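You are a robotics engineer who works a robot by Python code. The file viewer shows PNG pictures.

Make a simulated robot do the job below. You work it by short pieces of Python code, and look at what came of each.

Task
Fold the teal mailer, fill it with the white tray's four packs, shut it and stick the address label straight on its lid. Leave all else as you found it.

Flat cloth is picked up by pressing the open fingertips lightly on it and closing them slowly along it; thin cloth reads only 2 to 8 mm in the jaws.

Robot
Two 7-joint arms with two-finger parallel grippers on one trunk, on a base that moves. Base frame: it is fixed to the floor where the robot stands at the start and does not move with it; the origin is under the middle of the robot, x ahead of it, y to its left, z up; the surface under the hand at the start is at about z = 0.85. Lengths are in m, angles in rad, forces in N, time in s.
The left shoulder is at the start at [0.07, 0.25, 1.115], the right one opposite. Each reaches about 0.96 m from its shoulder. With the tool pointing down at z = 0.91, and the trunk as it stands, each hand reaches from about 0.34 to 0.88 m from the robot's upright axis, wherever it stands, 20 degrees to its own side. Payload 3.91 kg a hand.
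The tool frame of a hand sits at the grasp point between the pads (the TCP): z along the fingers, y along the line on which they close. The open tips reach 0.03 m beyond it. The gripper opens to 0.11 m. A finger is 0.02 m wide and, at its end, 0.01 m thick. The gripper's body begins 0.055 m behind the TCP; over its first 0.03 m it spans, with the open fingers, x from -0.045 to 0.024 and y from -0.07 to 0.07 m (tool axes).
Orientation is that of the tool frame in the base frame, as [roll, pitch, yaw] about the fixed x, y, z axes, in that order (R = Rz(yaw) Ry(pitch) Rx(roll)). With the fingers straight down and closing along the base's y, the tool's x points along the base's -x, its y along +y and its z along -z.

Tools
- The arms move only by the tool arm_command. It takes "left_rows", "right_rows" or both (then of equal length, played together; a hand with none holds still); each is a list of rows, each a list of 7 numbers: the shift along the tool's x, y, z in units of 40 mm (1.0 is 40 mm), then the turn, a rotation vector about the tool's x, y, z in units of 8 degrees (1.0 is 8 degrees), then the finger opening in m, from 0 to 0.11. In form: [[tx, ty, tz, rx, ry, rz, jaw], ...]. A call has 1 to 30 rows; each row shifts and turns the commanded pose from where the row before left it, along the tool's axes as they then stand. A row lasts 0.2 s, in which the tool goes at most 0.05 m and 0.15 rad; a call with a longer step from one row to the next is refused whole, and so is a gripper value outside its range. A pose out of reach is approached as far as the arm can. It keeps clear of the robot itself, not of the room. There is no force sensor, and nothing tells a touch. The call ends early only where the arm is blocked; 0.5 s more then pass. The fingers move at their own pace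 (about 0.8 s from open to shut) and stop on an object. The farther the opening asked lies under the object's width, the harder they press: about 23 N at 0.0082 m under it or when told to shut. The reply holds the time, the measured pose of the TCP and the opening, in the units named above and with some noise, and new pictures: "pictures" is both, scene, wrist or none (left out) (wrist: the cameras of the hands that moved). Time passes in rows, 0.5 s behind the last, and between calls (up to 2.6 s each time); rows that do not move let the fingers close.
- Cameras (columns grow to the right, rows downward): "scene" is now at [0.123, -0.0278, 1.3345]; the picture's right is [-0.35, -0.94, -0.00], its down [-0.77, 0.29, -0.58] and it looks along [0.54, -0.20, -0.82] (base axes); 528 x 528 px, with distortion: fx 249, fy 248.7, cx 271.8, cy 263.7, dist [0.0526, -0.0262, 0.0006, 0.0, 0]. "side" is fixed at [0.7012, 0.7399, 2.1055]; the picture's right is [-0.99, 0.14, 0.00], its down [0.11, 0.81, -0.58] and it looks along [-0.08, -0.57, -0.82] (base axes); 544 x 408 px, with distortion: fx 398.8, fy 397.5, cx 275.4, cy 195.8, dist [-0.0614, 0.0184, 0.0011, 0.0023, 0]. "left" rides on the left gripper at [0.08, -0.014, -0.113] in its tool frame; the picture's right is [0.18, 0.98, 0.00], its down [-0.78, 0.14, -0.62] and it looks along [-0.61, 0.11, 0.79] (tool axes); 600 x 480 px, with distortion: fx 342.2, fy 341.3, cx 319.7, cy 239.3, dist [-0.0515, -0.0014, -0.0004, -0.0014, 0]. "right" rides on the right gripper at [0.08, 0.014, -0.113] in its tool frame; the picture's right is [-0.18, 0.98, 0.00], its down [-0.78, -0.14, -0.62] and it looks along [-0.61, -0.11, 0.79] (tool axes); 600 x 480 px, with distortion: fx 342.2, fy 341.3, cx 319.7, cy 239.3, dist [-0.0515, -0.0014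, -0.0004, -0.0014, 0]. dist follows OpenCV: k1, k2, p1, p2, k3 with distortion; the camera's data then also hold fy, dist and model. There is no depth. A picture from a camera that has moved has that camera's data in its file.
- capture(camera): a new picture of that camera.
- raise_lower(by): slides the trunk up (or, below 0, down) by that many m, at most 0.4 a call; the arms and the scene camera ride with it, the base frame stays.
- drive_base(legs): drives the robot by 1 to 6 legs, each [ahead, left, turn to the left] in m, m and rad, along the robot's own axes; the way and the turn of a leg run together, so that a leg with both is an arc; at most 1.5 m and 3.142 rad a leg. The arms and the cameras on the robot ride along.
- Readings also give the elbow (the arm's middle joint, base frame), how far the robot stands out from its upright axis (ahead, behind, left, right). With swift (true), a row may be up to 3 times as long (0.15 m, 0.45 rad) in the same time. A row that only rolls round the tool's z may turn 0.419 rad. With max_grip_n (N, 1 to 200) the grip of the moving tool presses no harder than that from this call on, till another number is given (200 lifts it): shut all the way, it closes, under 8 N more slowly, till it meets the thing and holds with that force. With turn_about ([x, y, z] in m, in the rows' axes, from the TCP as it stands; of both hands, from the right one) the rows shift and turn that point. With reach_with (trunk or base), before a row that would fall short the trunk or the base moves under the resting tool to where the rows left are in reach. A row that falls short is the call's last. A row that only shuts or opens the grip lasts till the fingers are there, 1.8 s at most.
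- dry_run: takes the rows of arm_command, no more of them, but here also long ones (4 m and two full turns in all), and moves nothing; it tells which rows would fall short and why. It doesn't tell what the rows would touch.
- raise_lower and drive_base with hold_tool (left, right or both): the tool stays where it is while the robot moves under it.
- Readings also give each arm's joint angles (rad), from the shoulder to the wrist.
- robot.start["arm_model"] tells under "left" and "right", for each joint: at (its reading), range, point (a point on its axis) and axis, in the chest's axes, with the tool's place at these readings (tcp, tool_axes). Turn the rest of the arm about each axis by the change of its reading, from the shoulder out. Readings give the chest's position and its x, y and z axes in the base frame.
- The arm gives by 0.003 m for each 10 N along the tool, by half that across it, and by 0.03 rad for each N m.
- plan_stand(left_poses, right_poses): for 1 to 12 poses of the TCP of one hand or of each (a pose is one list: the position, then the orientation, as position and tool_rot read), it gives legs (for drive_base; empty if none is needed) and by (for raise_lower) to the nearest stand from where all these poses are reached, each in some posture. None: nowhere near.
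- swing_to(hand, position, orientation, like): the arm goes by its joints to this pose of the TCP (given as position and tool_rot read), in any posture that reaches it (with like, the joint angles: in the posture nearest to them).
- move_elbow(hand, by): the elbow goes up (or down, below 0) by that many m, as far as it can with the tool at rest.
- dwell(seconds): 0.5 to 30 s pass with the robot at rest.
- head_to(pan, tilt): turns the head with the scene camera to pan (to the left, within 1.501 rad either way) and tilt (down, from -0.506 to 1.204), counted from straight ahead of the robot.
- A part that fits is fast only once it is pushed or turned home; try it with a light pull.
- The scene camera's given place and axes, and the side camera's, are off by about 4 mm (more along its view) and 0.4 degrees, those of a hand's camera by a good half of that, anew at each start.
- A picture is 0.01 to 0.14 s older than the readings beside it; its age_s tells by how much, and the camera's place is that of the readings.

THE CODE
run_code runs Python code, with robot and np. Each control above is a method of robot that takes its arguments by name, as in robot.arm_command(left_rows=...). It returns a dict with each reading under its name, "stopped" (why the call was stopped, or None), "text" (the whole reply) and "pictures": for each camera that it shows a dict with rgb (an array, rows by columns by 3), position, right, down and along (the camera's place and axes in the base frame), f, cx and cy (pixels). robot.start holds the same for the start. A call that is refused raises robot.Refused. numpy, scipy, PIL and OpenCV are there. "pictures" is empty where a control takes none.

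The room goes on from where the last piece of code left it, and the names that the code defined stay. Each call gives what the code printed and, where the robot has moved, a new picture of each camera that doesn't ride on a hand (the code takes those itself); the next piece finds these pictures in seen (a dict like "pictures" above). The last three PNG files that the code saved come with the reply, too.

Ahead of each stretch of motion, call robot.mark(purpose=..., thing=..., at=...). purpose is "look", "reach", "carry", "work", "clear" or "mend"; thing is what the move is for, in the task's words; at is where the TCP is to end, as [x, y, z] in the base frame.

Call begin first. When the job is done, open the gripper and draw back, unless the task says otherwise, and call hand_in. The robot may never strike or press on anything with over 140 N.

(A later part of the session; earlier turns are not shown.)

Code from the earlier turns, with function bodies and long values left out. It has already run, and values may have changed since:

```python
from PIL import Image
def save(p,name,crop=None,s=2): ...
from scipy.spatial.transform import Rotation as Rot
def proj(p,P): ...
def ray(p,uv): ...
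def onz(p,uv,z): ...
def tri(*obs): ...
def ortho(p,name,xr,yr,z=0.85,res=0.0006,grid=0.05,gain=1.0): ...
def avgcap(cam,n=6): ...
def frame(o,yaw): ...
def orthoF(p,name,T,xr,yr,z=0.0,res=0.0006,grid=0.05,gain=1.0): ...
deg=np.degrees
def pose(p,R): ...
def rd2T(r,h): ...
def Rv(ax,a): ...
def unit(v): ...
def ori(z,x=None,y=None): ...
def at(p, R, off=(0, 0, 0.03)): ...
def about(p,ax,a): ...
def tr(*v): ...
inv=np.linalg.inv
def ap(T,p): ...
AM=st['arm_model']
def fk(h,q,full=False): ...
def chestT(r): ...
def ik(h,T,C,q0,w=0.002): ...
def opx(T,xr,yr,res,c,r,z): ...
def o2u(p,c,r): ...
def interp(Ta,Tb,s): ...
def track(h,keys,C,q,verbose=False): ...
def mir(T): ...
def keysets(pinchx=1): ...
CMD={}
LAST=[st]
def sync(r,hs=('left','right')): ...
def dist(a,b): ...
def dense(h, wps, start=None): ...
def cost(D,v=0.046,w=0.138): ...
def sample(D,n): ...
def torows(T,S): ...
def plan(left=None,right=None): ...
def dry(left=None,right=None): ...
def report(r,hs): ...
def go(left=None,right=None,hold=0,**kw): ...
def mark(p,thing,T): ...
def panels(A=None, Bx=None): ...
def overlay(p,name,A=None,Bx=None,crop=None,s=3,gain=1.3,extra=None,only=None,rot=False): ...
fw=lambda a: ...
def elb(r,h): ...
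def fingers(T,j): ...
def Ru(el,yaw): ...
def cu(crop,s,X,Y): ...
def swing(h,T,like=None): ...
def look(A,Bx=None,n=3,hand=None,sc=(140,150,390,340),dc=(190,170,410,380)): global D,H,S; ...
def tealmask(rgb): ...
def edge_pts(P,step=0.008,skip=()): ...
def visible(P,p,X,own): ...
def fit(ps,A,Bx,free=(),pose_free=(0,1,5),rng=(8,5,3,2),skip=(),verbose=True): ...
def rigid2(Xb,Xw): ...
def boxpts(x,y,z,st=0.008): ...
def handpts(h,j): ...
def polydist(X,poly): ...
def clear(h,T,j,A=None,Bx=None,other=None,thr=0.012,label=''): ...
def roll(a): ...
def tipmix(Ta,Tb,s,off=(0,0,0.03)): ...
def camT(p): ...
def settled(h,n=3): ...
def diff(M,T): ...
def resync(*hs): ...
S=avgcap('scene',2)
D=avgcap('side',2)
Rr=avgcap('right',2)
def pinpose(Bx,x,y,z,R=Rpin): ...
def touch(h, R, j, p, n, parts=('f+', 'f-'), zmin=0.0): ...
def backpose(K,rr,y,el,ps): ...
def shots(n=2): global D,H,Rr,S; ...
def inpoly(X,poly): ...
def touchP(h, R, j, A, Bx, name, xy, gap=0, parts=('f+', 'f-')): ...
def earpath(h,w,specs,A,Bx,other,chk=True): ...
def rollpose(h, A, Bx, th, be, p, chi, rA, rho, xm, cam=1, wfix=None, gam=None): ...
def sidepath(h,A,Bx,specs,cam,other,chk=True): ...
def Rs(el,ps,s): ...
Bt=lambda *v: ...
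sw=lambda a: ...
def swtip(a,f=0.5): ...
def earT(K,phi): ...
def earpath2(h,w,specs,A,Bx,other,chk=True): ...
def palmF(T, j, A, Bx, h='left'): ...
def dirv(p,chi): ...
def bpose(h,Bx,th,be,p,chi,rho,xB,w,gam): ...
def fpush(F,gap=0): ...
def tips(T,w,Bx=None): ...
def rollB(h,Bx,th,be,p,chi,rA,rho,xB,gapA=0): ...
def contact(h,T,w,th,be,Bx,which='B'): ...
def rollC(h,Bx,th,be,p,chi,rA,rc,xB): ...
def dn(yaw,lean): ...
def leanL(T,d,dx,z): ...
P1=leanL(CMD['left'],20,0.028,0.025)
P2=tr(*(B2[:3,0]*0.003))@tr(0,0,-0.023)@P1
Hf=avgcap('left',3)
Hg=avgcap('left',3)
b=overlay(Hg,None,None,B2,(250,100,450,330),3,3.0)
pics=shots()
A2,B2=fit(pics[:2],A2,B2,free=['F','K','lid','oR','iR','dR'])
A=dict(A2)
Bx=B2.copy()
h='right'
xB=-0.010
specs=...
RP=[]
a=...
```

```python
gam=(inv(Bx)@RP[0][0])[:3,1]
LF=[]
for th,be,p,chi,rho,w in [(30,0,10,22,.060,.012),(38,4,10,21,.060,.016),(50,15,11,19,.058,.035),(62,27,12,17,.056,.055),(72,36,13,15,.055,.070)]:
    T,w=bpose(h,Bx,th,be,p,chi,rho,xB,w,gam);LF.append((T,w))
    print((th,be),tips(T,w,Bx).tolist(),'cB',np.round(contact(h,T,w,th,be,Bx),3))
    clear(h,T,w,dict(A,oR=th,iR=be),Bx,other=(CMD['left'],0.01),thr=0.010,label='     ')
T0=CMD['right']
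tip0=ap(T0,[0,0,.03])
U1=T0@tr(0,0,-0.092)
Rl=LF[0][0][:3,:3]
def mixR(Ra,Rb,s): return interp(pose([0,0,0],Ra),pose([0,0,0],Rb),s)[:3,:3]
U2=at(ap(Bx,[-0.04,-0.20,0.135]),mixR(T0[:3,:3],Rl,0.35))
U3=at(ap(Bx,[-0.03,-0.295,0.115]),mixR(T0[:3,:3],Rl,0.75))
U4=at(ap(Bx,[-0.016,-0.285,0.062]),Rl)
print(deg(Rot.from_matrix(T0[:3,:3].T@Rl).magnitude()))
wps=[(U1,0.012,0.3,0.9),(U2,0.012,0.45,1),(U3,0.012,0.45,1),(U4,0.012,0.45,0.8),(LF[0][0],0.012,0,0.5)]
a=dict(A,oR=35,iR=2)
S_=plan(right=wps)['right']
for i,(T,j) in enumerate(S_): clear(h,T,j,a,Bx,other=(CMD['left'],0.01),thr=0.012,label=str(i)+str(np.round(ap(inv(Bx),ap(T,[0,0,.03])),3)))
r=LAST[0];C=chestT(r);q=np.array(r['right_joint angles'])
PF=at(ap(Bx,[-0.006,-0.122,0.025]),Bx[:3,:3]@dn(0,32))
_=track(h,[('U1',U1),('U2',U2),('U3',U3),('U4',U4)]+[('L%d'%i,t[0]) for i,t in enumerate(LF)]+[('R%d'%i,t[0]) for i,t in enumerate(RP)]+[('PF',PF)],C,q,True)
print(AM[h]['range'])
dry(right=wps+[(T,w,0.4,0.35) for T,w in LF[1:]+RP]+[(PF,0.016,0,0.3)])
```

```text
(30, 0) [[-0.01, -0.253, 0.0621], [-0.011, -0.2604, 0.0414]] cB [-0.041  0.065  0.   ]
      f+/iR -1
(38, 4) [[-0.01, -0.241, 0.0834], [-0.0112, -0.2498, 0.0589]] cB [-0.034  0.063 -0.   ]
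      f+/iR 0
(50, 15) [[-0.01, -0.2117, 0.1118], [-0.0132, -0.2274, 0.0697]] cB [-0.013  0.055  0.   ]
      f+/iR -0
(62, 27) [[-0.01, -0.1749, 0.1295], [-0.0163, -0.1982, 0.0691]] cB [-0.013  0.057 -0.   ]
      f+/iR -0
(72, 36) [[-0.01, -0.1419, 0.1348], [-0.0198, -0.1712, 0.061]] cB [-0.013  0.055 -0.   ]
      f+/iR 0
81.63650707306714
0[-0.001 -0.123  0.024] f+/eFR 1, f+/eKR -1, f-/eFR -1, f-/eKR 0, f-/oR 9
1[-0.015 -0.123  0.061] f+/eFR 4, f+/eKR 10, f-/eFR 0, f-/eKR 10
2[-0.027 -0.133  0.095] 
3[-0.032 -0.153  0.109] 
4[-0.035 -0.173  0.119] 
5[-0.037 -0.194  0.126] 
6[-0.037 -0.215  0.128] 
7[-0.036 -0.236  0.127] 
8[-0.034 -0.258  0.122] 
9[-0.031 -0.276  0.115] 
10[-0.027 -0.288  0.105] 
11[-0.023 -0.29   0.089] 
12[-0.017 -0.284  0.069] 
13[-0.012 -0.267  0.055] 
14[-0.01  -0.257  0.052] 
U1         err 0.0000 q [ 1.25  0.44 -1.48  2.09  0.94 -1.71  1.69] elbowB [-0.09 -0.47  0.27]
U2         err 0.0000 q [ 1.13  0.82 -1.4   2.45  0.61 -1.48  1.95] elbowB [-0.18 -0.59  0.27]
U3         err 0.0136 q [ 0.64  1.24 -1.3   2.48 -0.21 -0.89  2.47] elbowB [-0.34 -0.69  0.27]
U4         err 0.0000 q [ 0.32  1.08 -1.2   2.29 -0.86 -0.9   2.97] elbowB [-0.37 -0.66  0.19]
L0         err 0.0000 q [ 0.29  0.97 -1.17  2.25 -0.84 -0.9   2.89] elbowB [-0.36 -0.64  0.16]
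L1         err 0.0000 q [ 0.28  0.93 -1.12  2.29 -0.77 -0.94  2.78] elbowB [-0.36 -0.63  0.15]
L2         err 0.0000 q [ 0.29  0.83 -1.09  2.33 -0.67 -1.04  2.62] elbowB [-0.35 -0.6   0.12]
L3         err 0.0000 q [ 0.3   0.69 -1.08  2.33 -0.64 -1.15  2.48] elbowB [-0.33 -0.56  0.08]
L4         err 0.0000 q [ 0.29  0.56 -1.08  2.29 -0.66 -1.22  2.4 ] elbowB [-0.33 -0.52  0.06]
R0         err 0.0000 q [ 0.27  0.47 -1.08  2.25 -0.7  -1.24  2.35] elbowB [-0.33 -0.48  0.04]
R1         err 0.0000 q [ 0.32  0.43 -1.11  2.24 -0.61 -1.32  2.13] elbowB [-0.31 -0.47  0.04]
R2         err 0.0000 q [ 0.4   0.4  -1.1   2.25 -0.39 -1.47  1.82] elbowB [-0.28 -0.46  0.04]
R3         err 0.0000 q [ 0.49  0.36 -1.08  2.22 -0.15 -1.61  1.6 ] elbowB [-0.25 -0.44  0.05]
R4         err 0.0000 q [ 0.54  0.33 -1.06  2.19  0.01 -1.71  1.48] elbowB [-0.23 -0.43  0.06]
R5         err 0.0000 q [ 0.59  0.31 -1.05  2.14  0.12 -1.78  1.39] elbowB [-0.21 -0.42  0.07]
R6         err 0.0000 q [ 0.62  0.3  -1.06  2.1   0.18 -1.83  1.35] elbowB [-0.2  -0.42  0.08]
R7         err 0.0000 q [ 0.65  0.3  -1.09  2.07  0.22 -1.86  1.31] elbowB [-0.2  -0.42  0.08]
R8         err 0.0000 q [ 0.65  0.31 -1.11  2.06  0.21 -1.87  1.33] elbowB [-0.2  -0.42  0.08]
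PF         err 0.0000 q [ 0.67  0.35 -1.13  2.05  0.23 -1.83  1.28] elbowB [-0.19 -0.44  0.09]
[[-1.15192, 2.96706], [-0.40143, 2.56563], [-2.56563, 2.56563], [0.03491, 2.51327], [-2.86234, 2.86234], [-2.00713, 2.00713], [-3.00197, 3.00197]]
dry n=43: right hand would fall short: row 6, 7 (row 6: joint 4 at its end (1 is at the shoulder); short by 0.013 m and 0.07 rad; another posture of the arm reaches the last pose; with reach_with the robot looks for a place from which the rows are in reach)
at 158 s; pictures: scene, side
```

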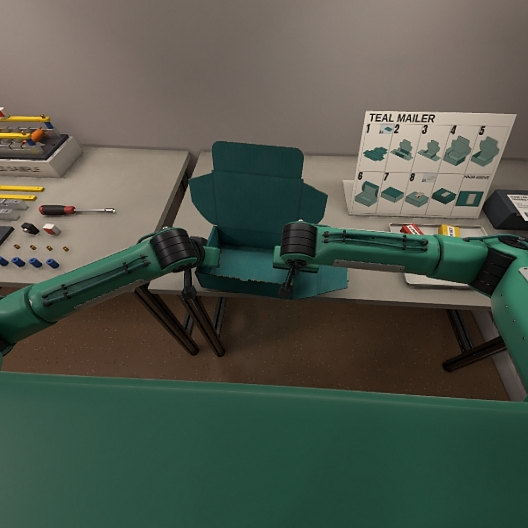

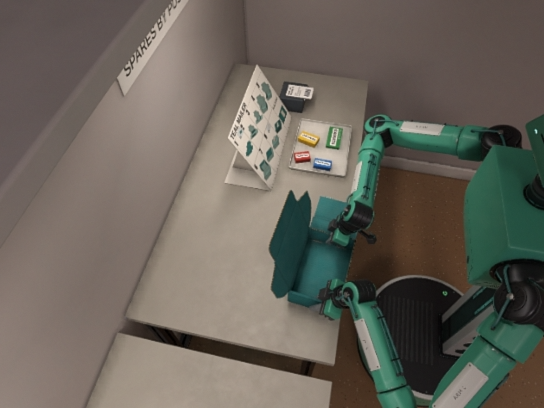

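```python
LF=[]
for th,be,p,chi,rho,w,g in [(30,0,9,20,.060,.012,(0,.6,.8)),(38,4,9,20,.060,.016,(0,.58,.8)),(50,15,11,18,.058,.035,(0.03,.52,.85)),(62,27,12,16,.056,.055,(.07,.46,.88)),(72,36,13,15,.055,.070,(.1,.41,.9))]:
    T,w=bpose(h,Bx,th,be,p,chi,rho,xB,w,np.array(g));LF.append((T,w))
    print((th,be),tips(T,w,Bx).tolist(),'cB',np.round(contact(h,T,w,th,be,Bx),3))
    clear(h,T,w,dict(A,oR=th,iR=be),Bx,other=(CMD['left'],0.01),thr=0.010,label='     ')
Rl=LF[0][0][:3,:3]
U1=at(ap(Bx,[-0.005,-0.122,0.105]),T0[:3,:3])
U2=at(ap(Bx,[0.0,-0.20,0.135]),mixR(T0[:3,:3],Rl,0.3))
U3=at(ap(Bx,[0.005,-0.292,0.112]),mixR(T0[:3,:3],Rl,0.72))
U4=at(ap(Bx,[-0.006,-0.283,0.060]),Rl)
wps=[(U1,0.012,0.3,0.9),(U2,0.012,0.45,1),(U3,0.012,0.45,1),(U4,0.012,0.45,0.8),(LF[0][0],0.012,0,0.5)]
S_=plan(right=wps)['right']
for i,(T,j) in enumerate(S_): clear(h,T,j,a,Bx,other=(CMD['left'],0.01),thr=0.012,label=str(i)+str(np.round(ap(inv(Bx),ap(T,[0,0,.03])),3)))
_=track(h,[('U1',U1),('U2',U2),('U3',U3),('U4',U4)]+[('L%d'%i,t[0]) for i,t in enumerate(LF)]+[('R0',RP[0][0])],C,q,True)
_=dry(right=wps+[(T,w,0.4,0.35) for T,w in LF[1:]+RP]+[(PF,0.016,0,0.3)])
```

```text
(30, 0) [[-0.01, -0.2526, 0.0629], [-0.0084, -0.2653, 0.045]] cB [-0.056  0.07   0.   ]
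      f+/iR -1
(38, 4) [[-0.01, -0.2396, 0.085], [-0.0083, -0.2543, 0.0636]] cB [-0.041  0.063 -0.   ]
      f+/iR 0
(50, 15) [[-0.01, -0.2109, 0.1121], [-0.0104, -0.2341, 0.0736]] cB [-0.023  0.057  0.   ]
      f+/iR -0
(62, 27) [[-0.01, -0.175, 0.1295], [-0.0141, -0.2049, 0.0719]] cB [-0.013  0.056  0.   ]
      f+/iR -0
(72, 36) [[-0.01, -0.1421, 0.1349], [-0.0184, -0.1752, 0.0626]] cB [-0.013  0.058 -0.   ]
      f+/iR 0
0[ 0.003 -0.123  0.025] f+/eFR 1, f+/eKR -1, f-/eFR -1, f-/eKR 0, f-/oR 10
1[-0.001 -0.122  0.064] f+/eFR 4, f+/eKR 5, f-/eFR -0, f-/eKR 5
2[-0.004 -0.129  0.102] 
3[-0.003 -0.155  0.118] 
4[-0.001 -0.181  0.126] 
5[ 0.    -0.205  0.129] 
6[ 0.002 -0.228  0.127] 
7[ 0.003 -0.25   0.122] 
8[ 0.004 -0.27   0.115] 
9[ 0.003 -0.284  0.105] 
10[ 0.001 -0.288  0.09 ] 
11[-0.004 -0.284  0.071] 
12[-0.008 -0.269  0.057] 
13[-0.009 -0.259  0.054] 
U1         err 0.0000 q [ 1.27  0.44 -1.46  2.04  0.97 -1.7   1.64] elbowB [-0.08 -0.47  0.28]
U2         err 0.0000 q [ 1.21  0.78 -1.43  2.34  0.69 -1.48  1.78] elbowB [-0.16 -0.58  0.28]
U3         err 0.0000 q [ 0.8   1.18 -1.39  2.43 -0.12 -0.98  2.21] elbowB [-0.31 -0.68  0.27]
U4         err 0.0000 q [ 0.46  1.06 -1.35  2.26 -0.87 -0.99  2.72] elbowB [-0.34 -0.66  0.2 ]
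L0         err 0.0000 q [ 0.42  0.98 -1.33  2.25 -0.87 -1.01  2.66] elbowB [-0.33 -0.64  0.17]
L1         err 0.0000 q [ 0.42  0.96 -1.29  2.29 -0.8  -1.03  2.59] elbowB [-0.33 -0.63  0.16]
L2         err 0.0000 q [ 0.42  0.87 -1.24  2.34 -0.68 -1.13  2.51] elbowB [-0.32 -0.61  0.14]
L3         err 0.0000 q [ 0.41  0.73 -1.2   2.33 -0.64 -1.22  2.45] elbowB [-0.31 -0.57  0.1 ]
L4         err 0.0000 q [ 0.38  0.61 -1.18  2.3  -0.65 -1.27  2.42] elbowB [-0.3  -0.53  0.07]
R0         err 0.0000 q [ 0.35  0.5  -1.16  2.25 -0.69 -1.29  2.41] elbowB [-0.31 -0.49  0.05]
dry n=42: every row is in reach
at 158 s; pictures: scene, side
```

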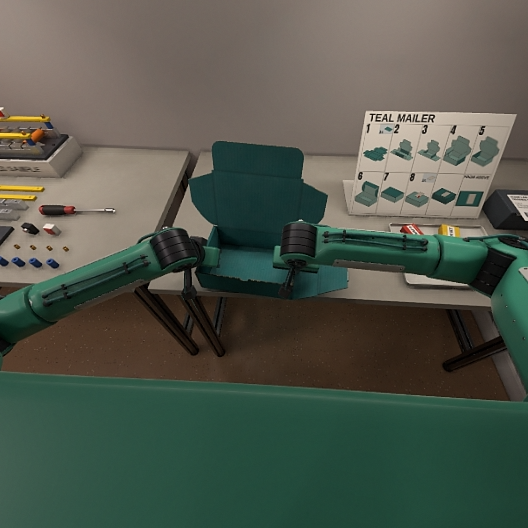

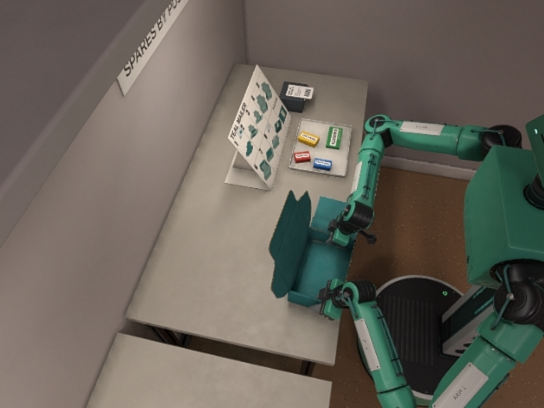

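```python
mark('work','teal mailer: hold it by the left wall',P1)
Tr=tr(0,0,0.009)@CMD['right']
r=go(left=[(P1,0.0,0,1)],right=[(Tr,0.0,0,0.5)],hold=1)
PL=tr(0,0,-0.005)@P1
mark('reach','teal mailer: right side wall',LF[0][0])
r=go(left=[(PL,0.0,0,1)],right=[(tr(0,0,0.002)@Tr,0.014,0,0.5)],hold=1)
wps=[(U1,0.014,0.3,0.9),(U2,0.012,0.45,1),(U3,0.012,0.45,1),(U4,0.012,0.45,0.8),(LF[0][0],0.012,0,0.5)]
r=go(right=wps)
pics=shots()
A2,B2=fit(pics[:2],dict(A,oR=38,iR=0),Bx,free=['F','K','lid','oR','iR','dR','eFR','eKR'])
overlay(S,'s.png',A2,B2,(170,120,370,320),5,1.5)
overlay(D,'d.png',A2,B2,(250,180,370,330),7,1.5)
overlay(Rr,'r.png',A2,B2,None,1.5,1.8)
```

```text
rows 2 t 158.3
left tipB [-0.0006  0.1211  0.0267] errB mm [-0.4 -0.8  1.7] rot [-0.1  0.  -0.1] open 0.0093 q [ 0.65  0.84 -1.01  2.17  0.52 -1.42  1.01]
right tipB [ 0.0037 -0.1241  0.0141] errB mm [-1.6 -1.3 -0.9] rot [-0.3  0.3  0.2] open 0.0026 q [ 1.14  0.44 -1.54  1.96  0.81 -1.59  1.6 ]
rows 2 t 158.8
left tipB [-0.0002  0.1195  0.0237] errB mm [-0.  -2.4  3.7] rot [-0.1 -0.1 -0. ] open 0.0094 q [ 0.65  0.84 -1.01  2.17  0.52 -1.41  1.01]
right tipB [ 0.0035 -0.1231  0.016 ] errB mm [-1.7 -0.3 -1. ] rot [-0.3  0.3  0.2] open 0.0135 q [ 1.14  0.44 -1.54  1.96  0.81 -1.59  1.6 ]
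rows 13 t 161.8
right tipB [-0.01   -0.2604  0.053 ] errB mm [-0.7 -1.7 -0.7] rot [-0.3  0.3  0.4] open 0.0127 q [ 0.44  0.99 -1.34  2.26 -0.86 -1.02  2.65]
fit: n [223, 197] med res 0.22 pose in table [0.0809 0.1837 0.    ] rpy [ 0.    0.   -5.89] {'F': np.float64(88.6), 'K': np.float64(90.7), 'lid': np.float64(-18.6), 'oR': np.float64(40.1), 'iR': np.float64(-1.4), 'dR': np.float64(6.5), 'eFR': np.float64(89.0), 'eKR': np.float64(90.5)}
at 162 s; pictures: scene, side, s.png, d.png, r.png
```

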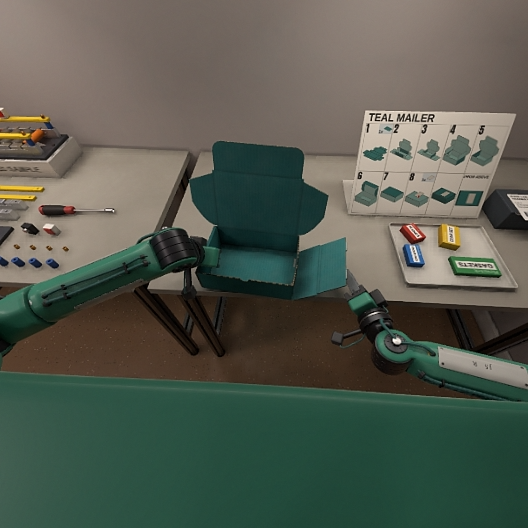

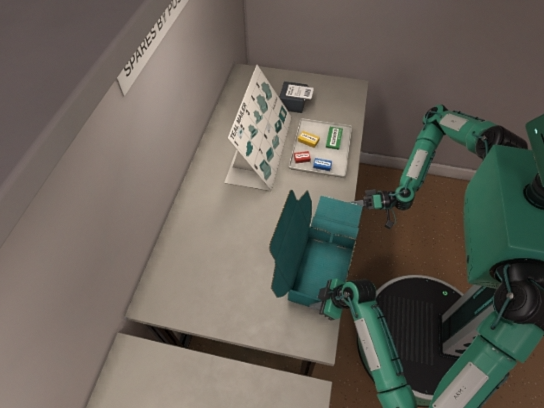

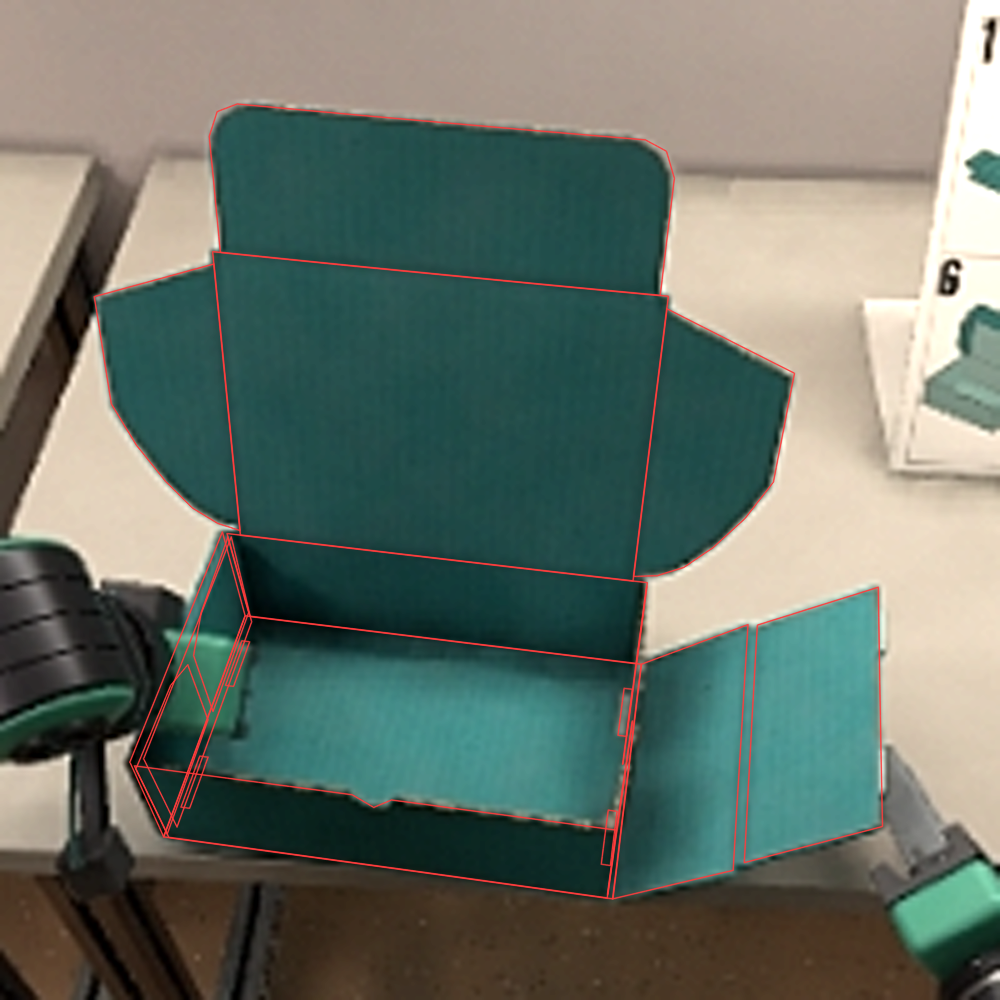

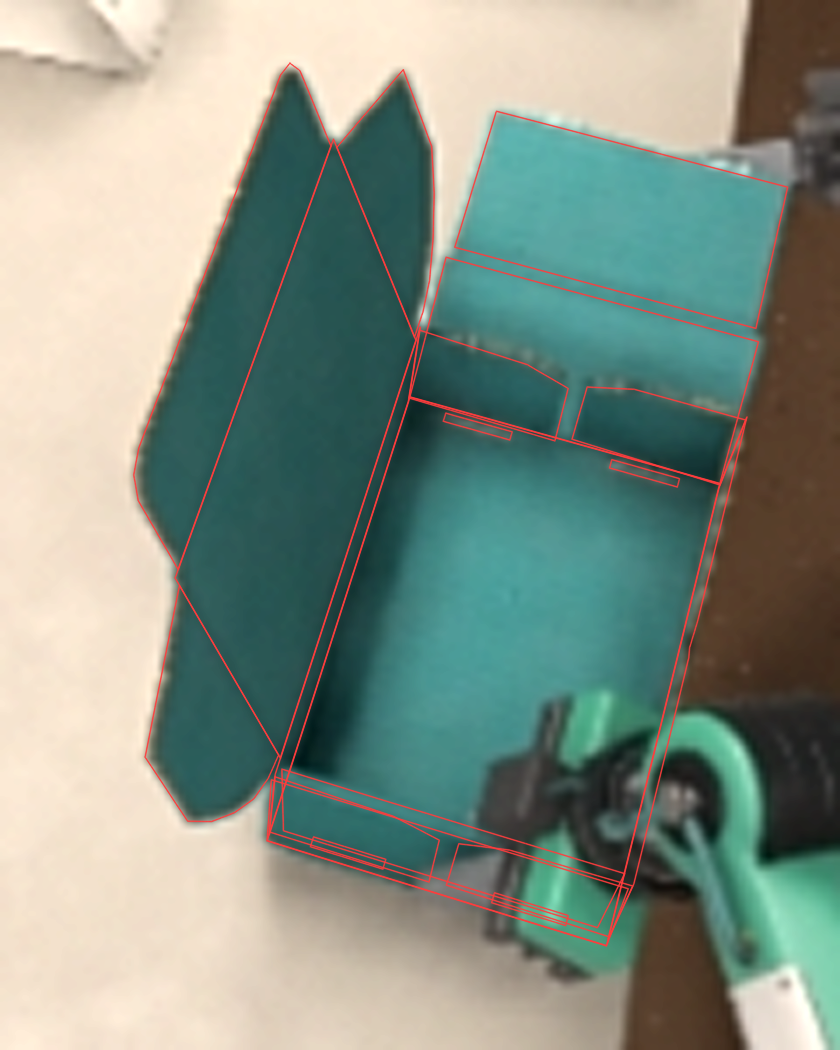

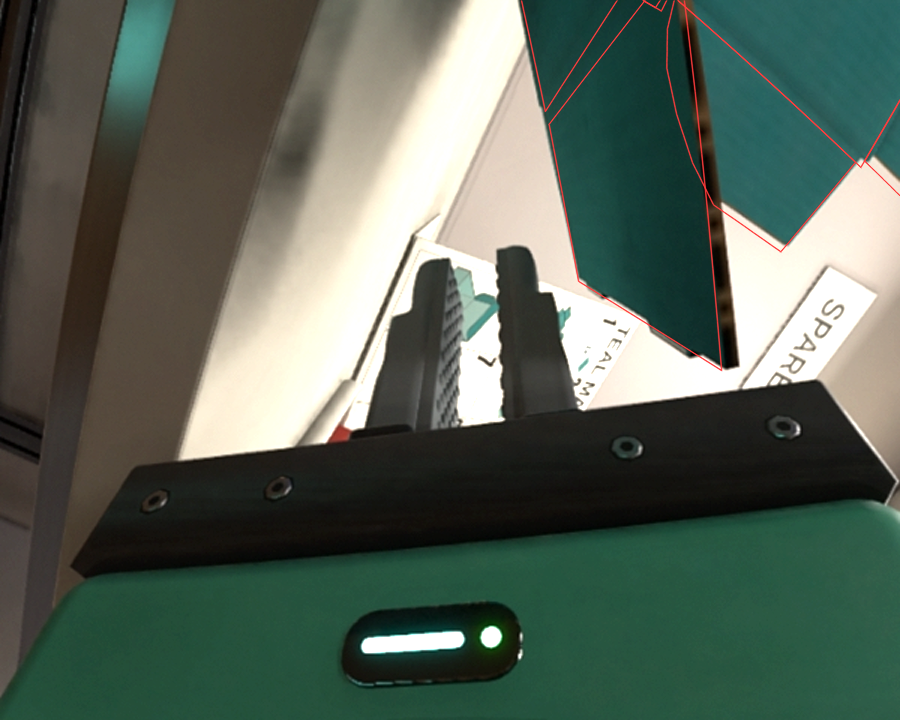

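```python
S2=avgcap('scene',6);D2=avgcap('side',6)
dB=B2@inv(Bx);LF=[(dB@T,w) for T,w in LF];RP=[(dB@T,w) for T,w in RP];A=dict(A2);Bx=B2.copy();B=B2.copy()
mark('work','teal mailer: raise the right side wall and roll it over the ears',RP[2][0])
r=go(right=[(T,w,0.4,0.4) for T,w in LF[1:]+RP[:2]]+[(RP[2][0],RP[2][1],0,0.3)])
pics=shots()
A2,B2=fit(pics[:2],dict(A,oR=86,iR=76),Bx,free=['F','K','lid','oR','iR'])
overlay(S,'s.png',A2,B2,(170,120,370,320),5,1.5)
overlay(D,'d.png',A2,B2,(250,180,370,330),7,1.5)
overlay(Rr,'r.png',A2,B2,None,1.5,1.8)
```

```text
rows 16 t 165.5
right tipB [-0.0163 -0.1129  0.0818] errB mm [-0.5 -1.9 -1.3] rot [0.  0.1 0.3] open 0.0677 q [ 0.64  0.48 -1.34  2.26 -0.31 -1.57  2.05]
fit: n [171, 153] med res 0.23 pose in table [0.0817 0.1838 0.    ] rpy [ 0.    0.   -5.87] {'F': np.float64(88.8), 'K': np.float64(91.3), 'lid': np.float64(-19.3), 'oR': np.float64(91.7), 'iR': np.float64(65.7)}
at 165 s; pictures: scene, side, s.png, d.png, r.png
```

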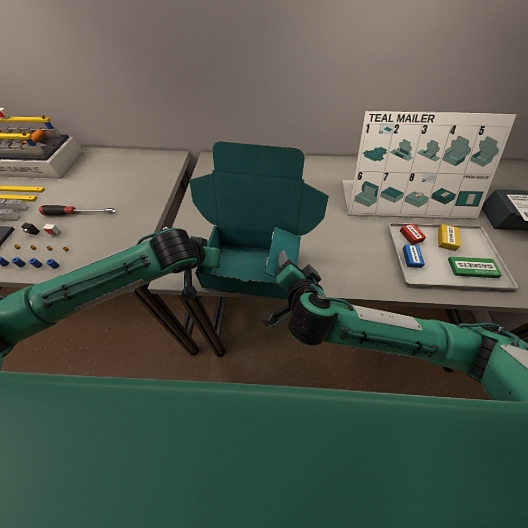

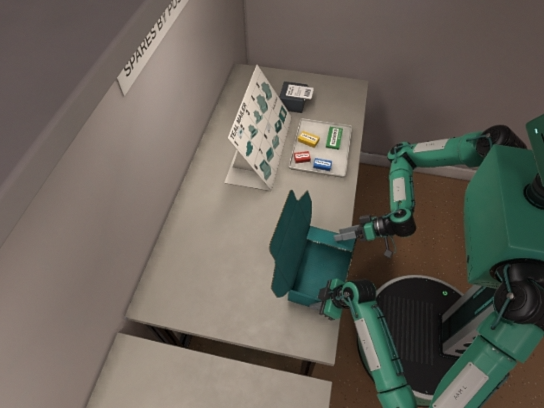

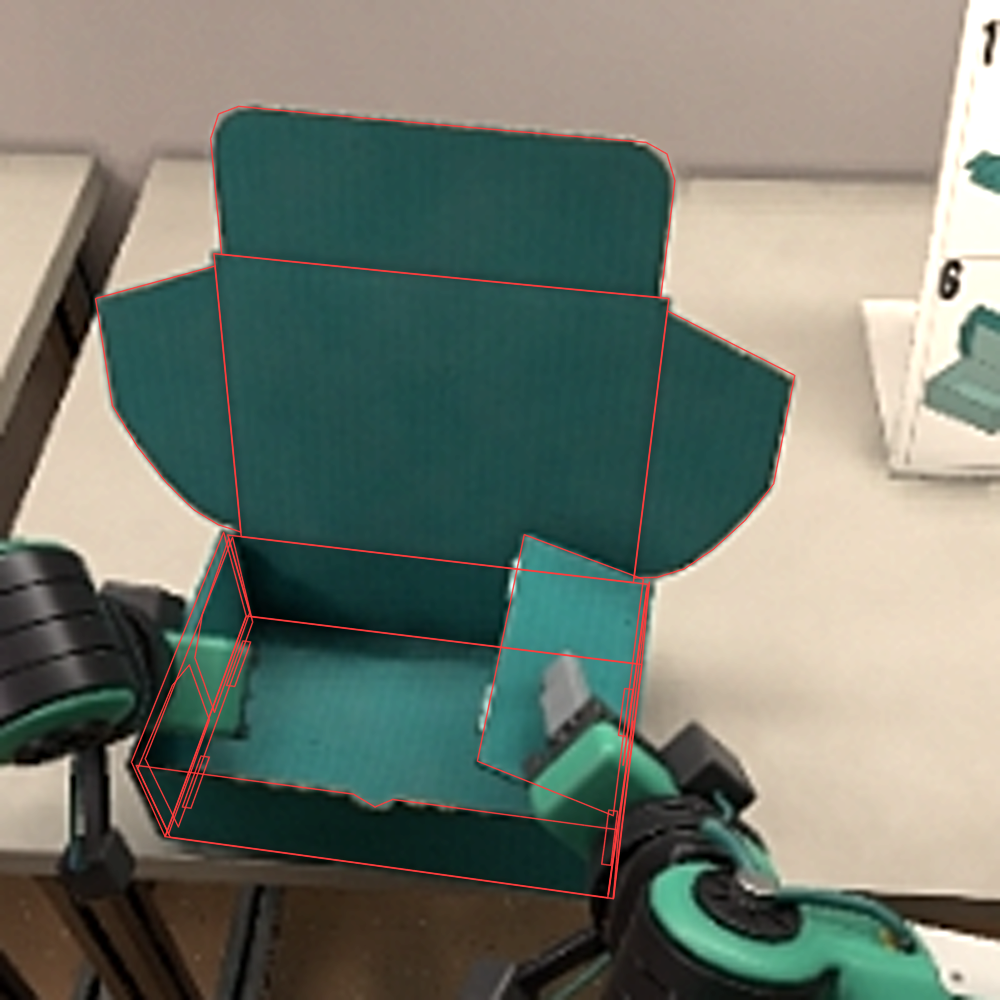

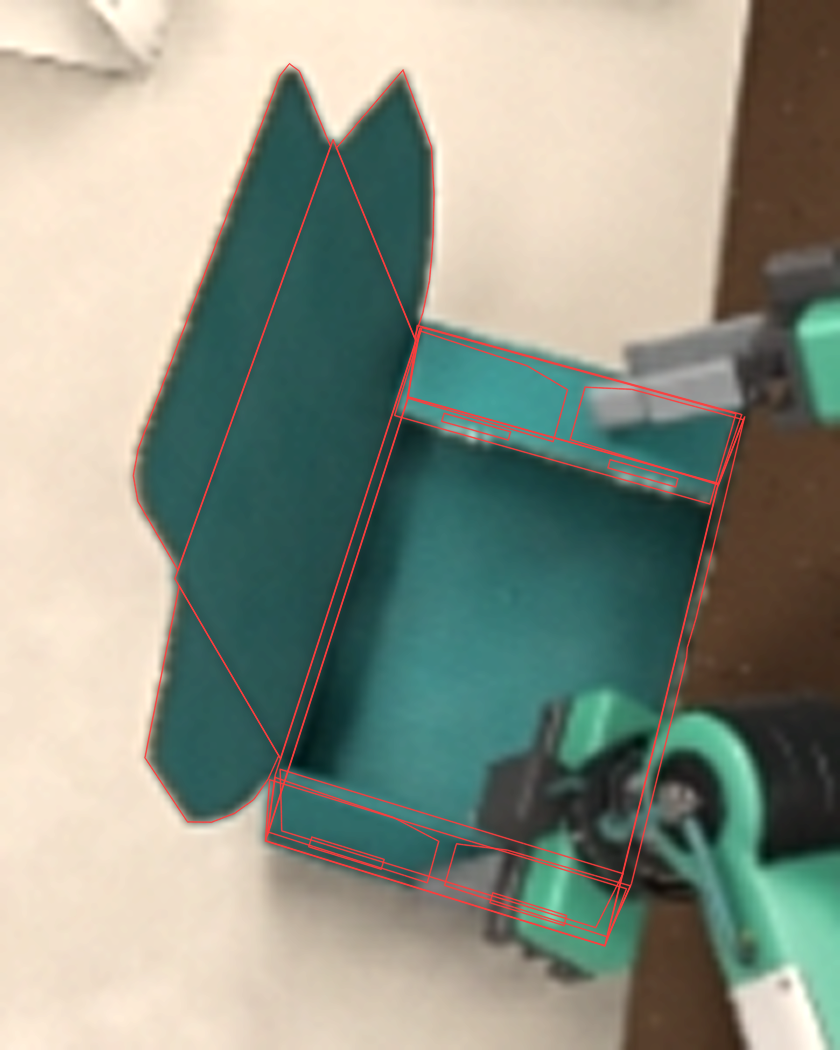

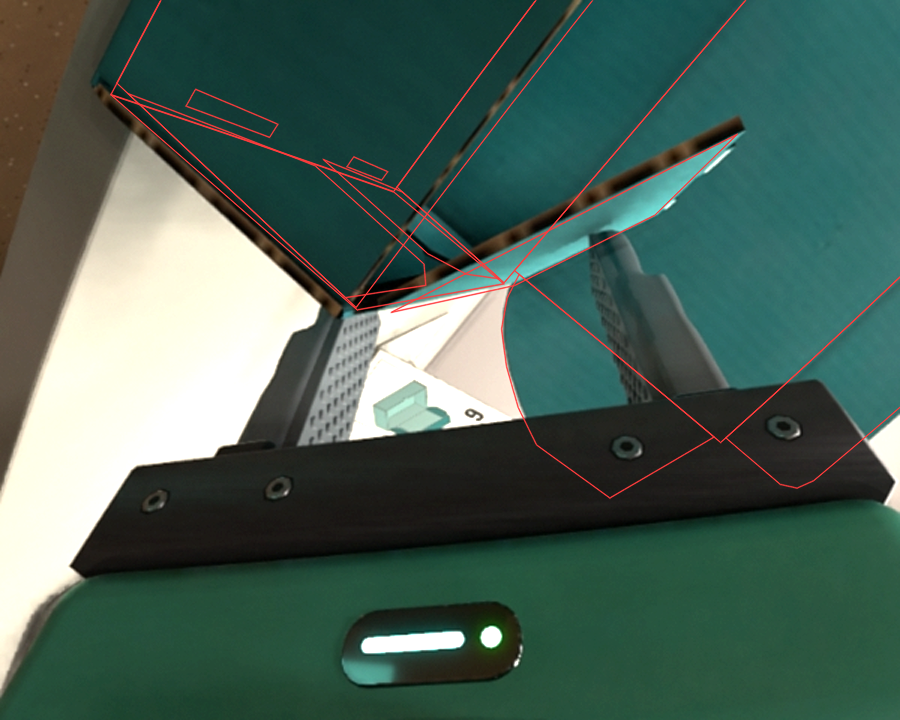

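```python
PF=at(ap(Bx,[-0.006,-0.1225,0.026]),Bx[:3,:3]@dn(0,32))
mark('work','teal mailer: roll the right inner wall down',PF)
r=go(right=[(T,w,0.4,0.3) for T,w in RP[3:]]+[(PF,0.018,0,0.25)])
pics=shots()
A2,B2=fit(pics[:2],dict(A,oR=90,iR=170),Bx,free=['F','K','lid'])
overlay(S,'s.png',A2,B2,(170,120,370,320),5,1.5)
overlay(D,'d.png',None,B2,(250,180,370,330),7,1.5)
overlay(Rr,'r.png',None,B2,None,1.5,2.2)
```

```text
rows 16 t 169.0
right tipB [-0.0119 -0.1165  0.0356] errB mm [-5.9  5.   9.6] rot [ 1.7 -0.1  1.1] open 0.0229 q [ 0.87  0.41 -1.33  2.09  0.4  -1.77  1.5 ]
fit: n [143, 129] med res 0.22 pose in table [0.0815 0.184  0.    ] rpy [ 0.    0.   -5.27] {'F': np.float64(88.7), 'K': np.float64(90.8), 'lid': np.float64(-18.7)}
at 169 s; pictures: scene, side, s.png, d.png, r.png
```

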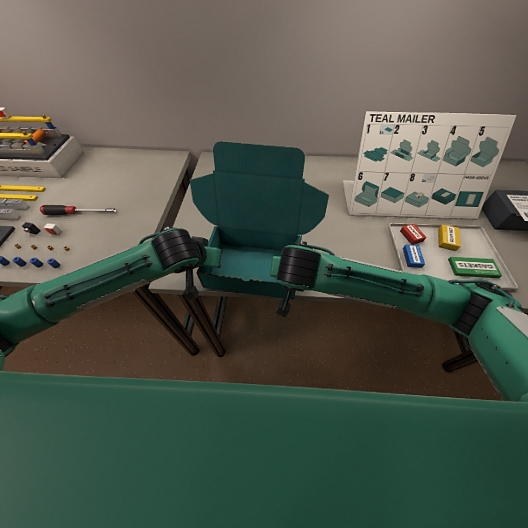

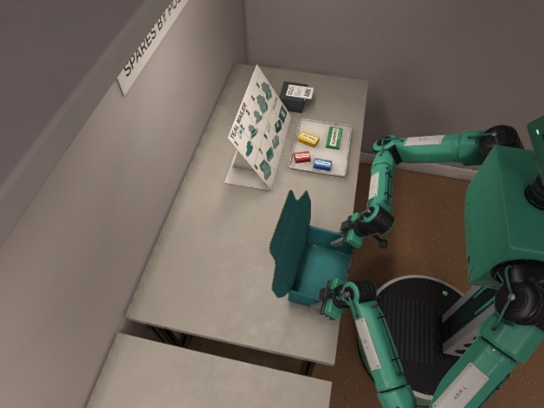

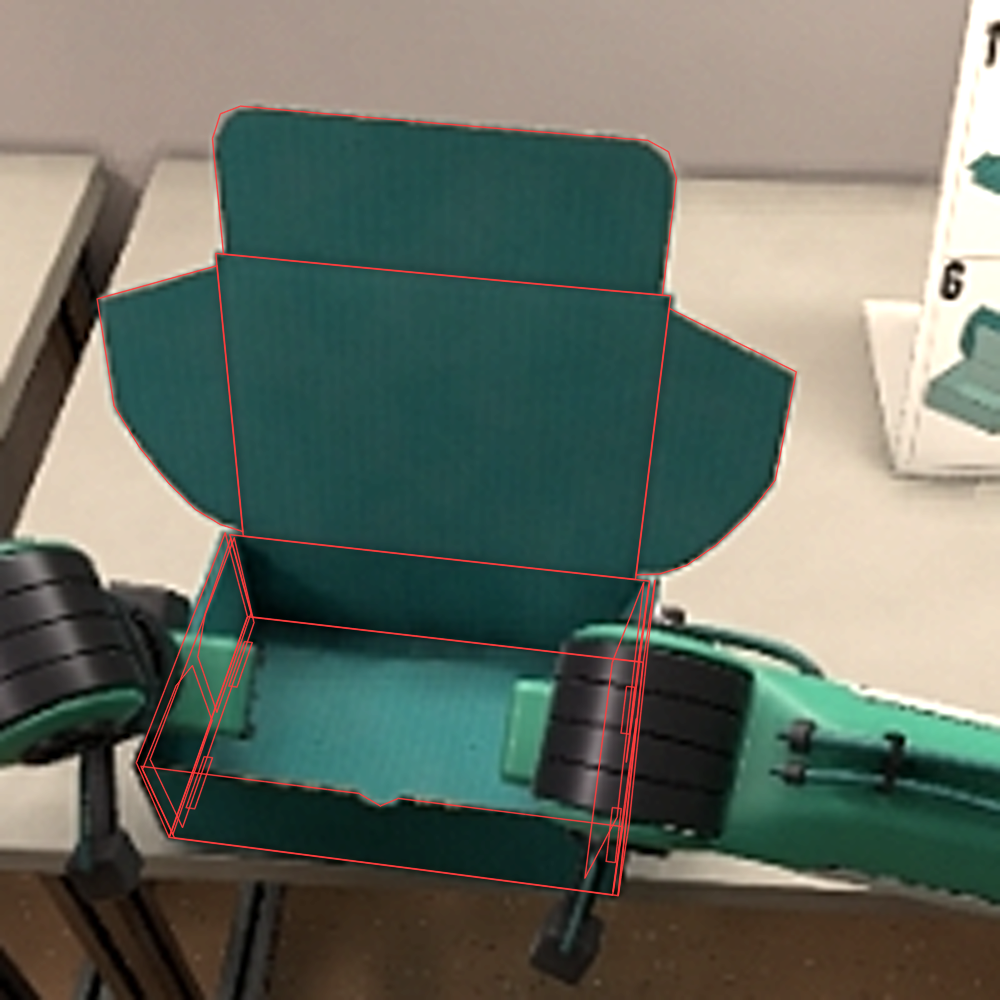

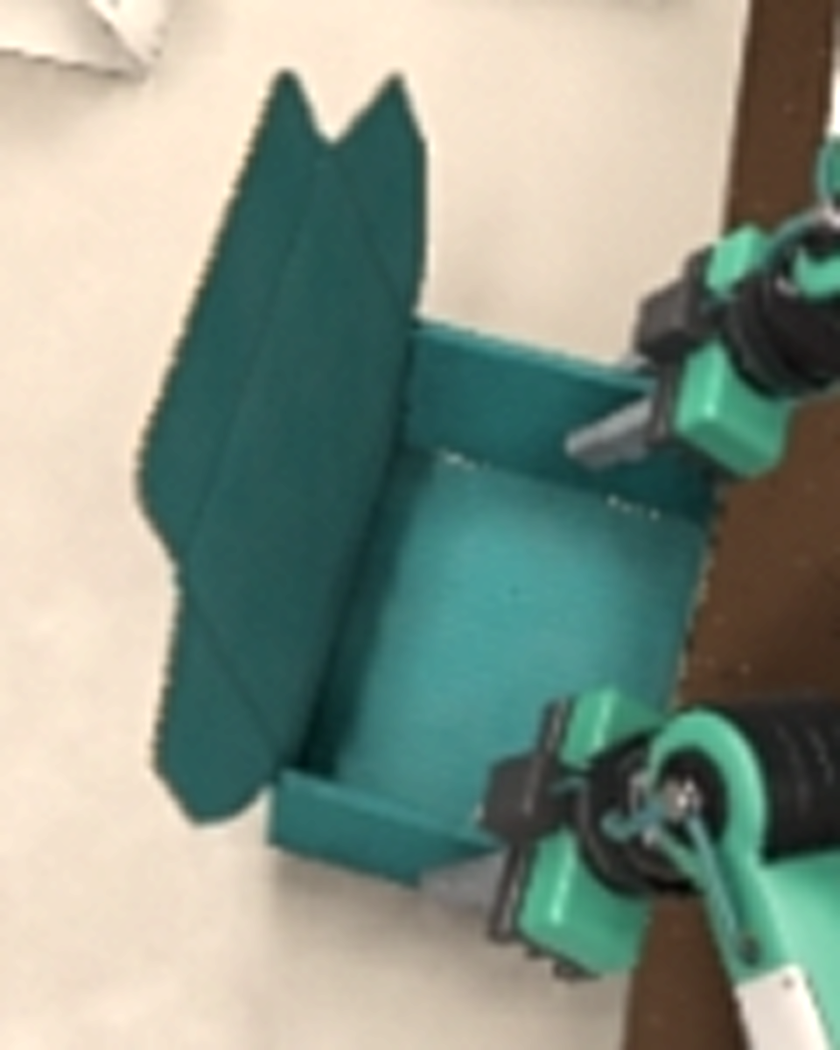

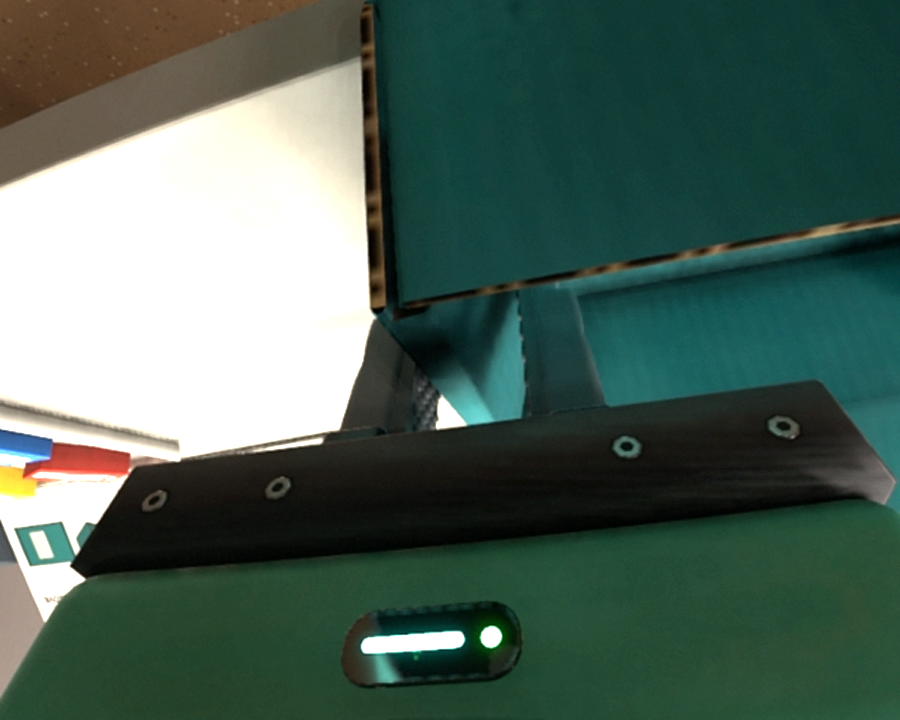

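```python
Bx=B2.copy();B=B2.copy();A=dict(A2)
PF1=at(ap(Bx,[-0.010,-0.1220,0.039]),Bx[:3,:3]@dn(0,32))
mark('work','teal mailer: press the right inner wall out against the ears',PF1)
r=go(right=[(PF1,0.016,0,0.25)])
r=go(right=[(PF1,0.004,0,1)])
pics=shots()
overlay(D,'d.png',None,B2,(290,200,370,280),10,1.5)
overlay(Rr,'r.png',None,B2,(180,100,420,300),4,2.6)
```

```text
rows 2 t 170.1
right tipB [-0.0111 -0.1211  0.0372] errB mm [-0.9  0.2 -1.6] rot [1.1 0.5 0.6] open 0.0218 q [ 0.87  0.41 -1.32  2.1   0.41 -1.79  1.48]
rows 1 t 171.0
right tipB [-0.0118 -0.1217  0.0384] errB mm [-1.5 -0.4 -0.4] rot [1.2 0.5 0.7] open 0.0187 q [ 0.87  0.42 -1.32  2.1   0.41 -1.78  1.48]
at 171 s; pictures: scene, side, d.png, r.png
```

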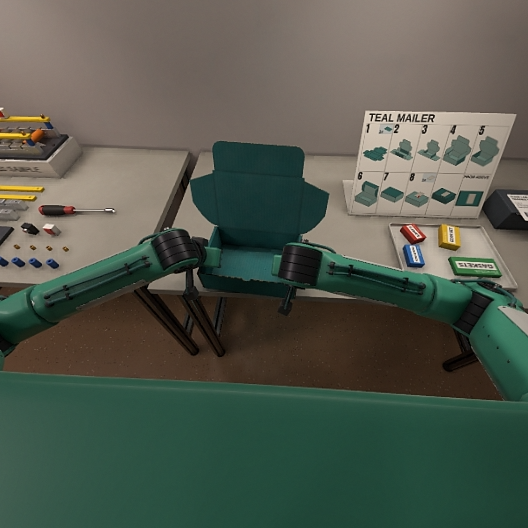

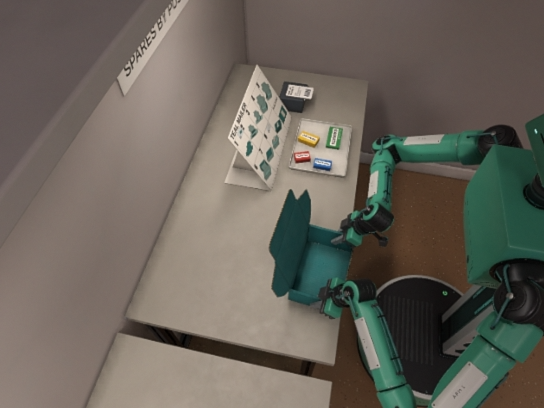

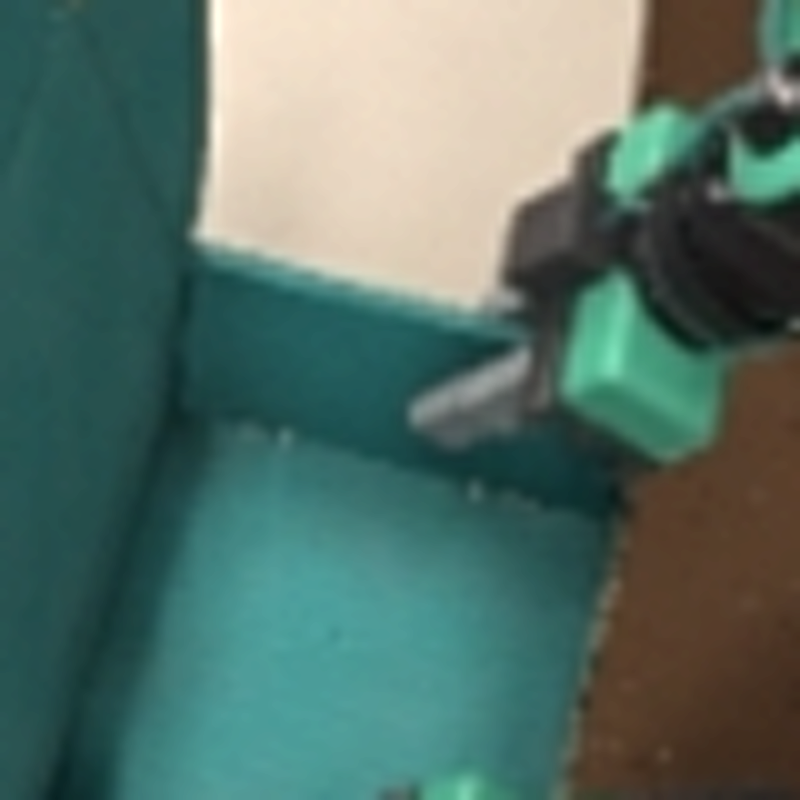

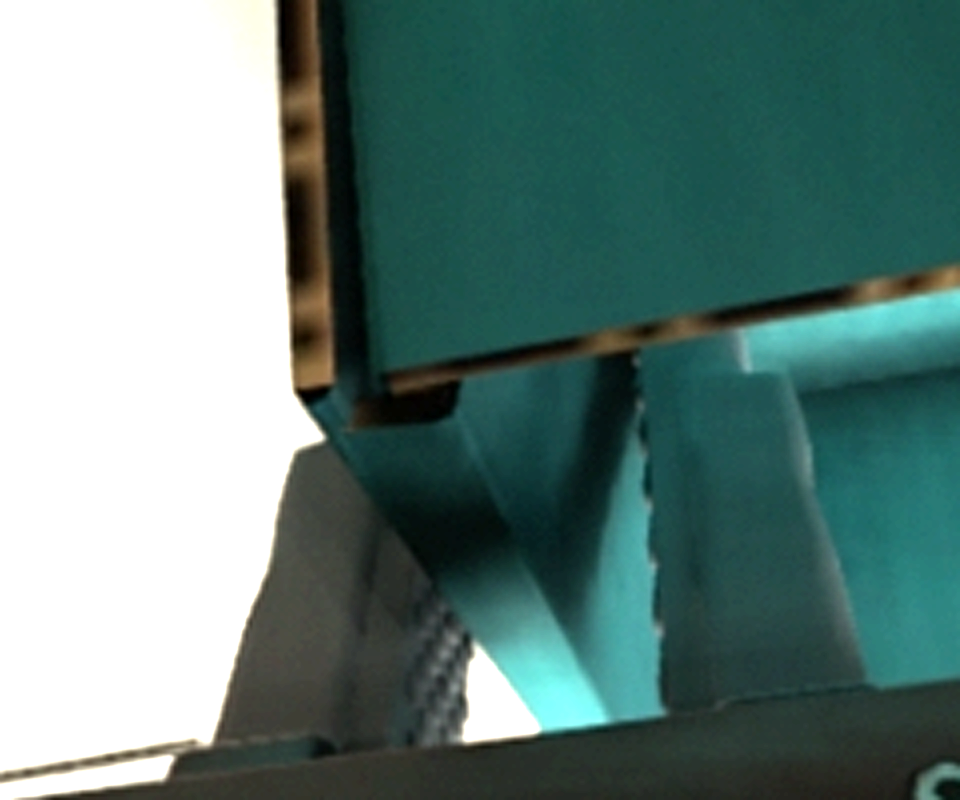

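```python
Rp=Bx[:3,:3]@dn(0,32)
Q1=at(ap(Bx,[-0.008,-0.1125,0.034]),Rp)
Q2=at(ap(Bx,[-0.006,-0.1095,0.0235]),Rp)
Q3=at(ap(Bx,[-0.006,-0.1220,0.0255]),Rp)
mark('mend','teal mailer: press the right inner wall out against the ears',Q3)
r=go(right=[(PF1,0.014,0,1),(Q1,0.028,0.4,0.15),(Q2,0.033,0.2,0.15),(Q3,0.003,0,0.12)],hold=1)
pics=shots()
overlay(D,'d.png',None,B2,(290,200,370,280),10,1.5)
overlay(Rr,'r.png',None,B2,(180,100,420,300),4,2.6)
```

```text
rows 8 t 173.1
right tipB [-0.0089 -0.1195  0.0285] errB mm [-2.8  1.9  3.1] rot [1.2 0.1 0.4] open 0.0158 q [ 0.87  0.42 -1.34  2.08  0.4  -1.76  1.49]
at 173 s; pictures: scene, side, d.png, r.png
```

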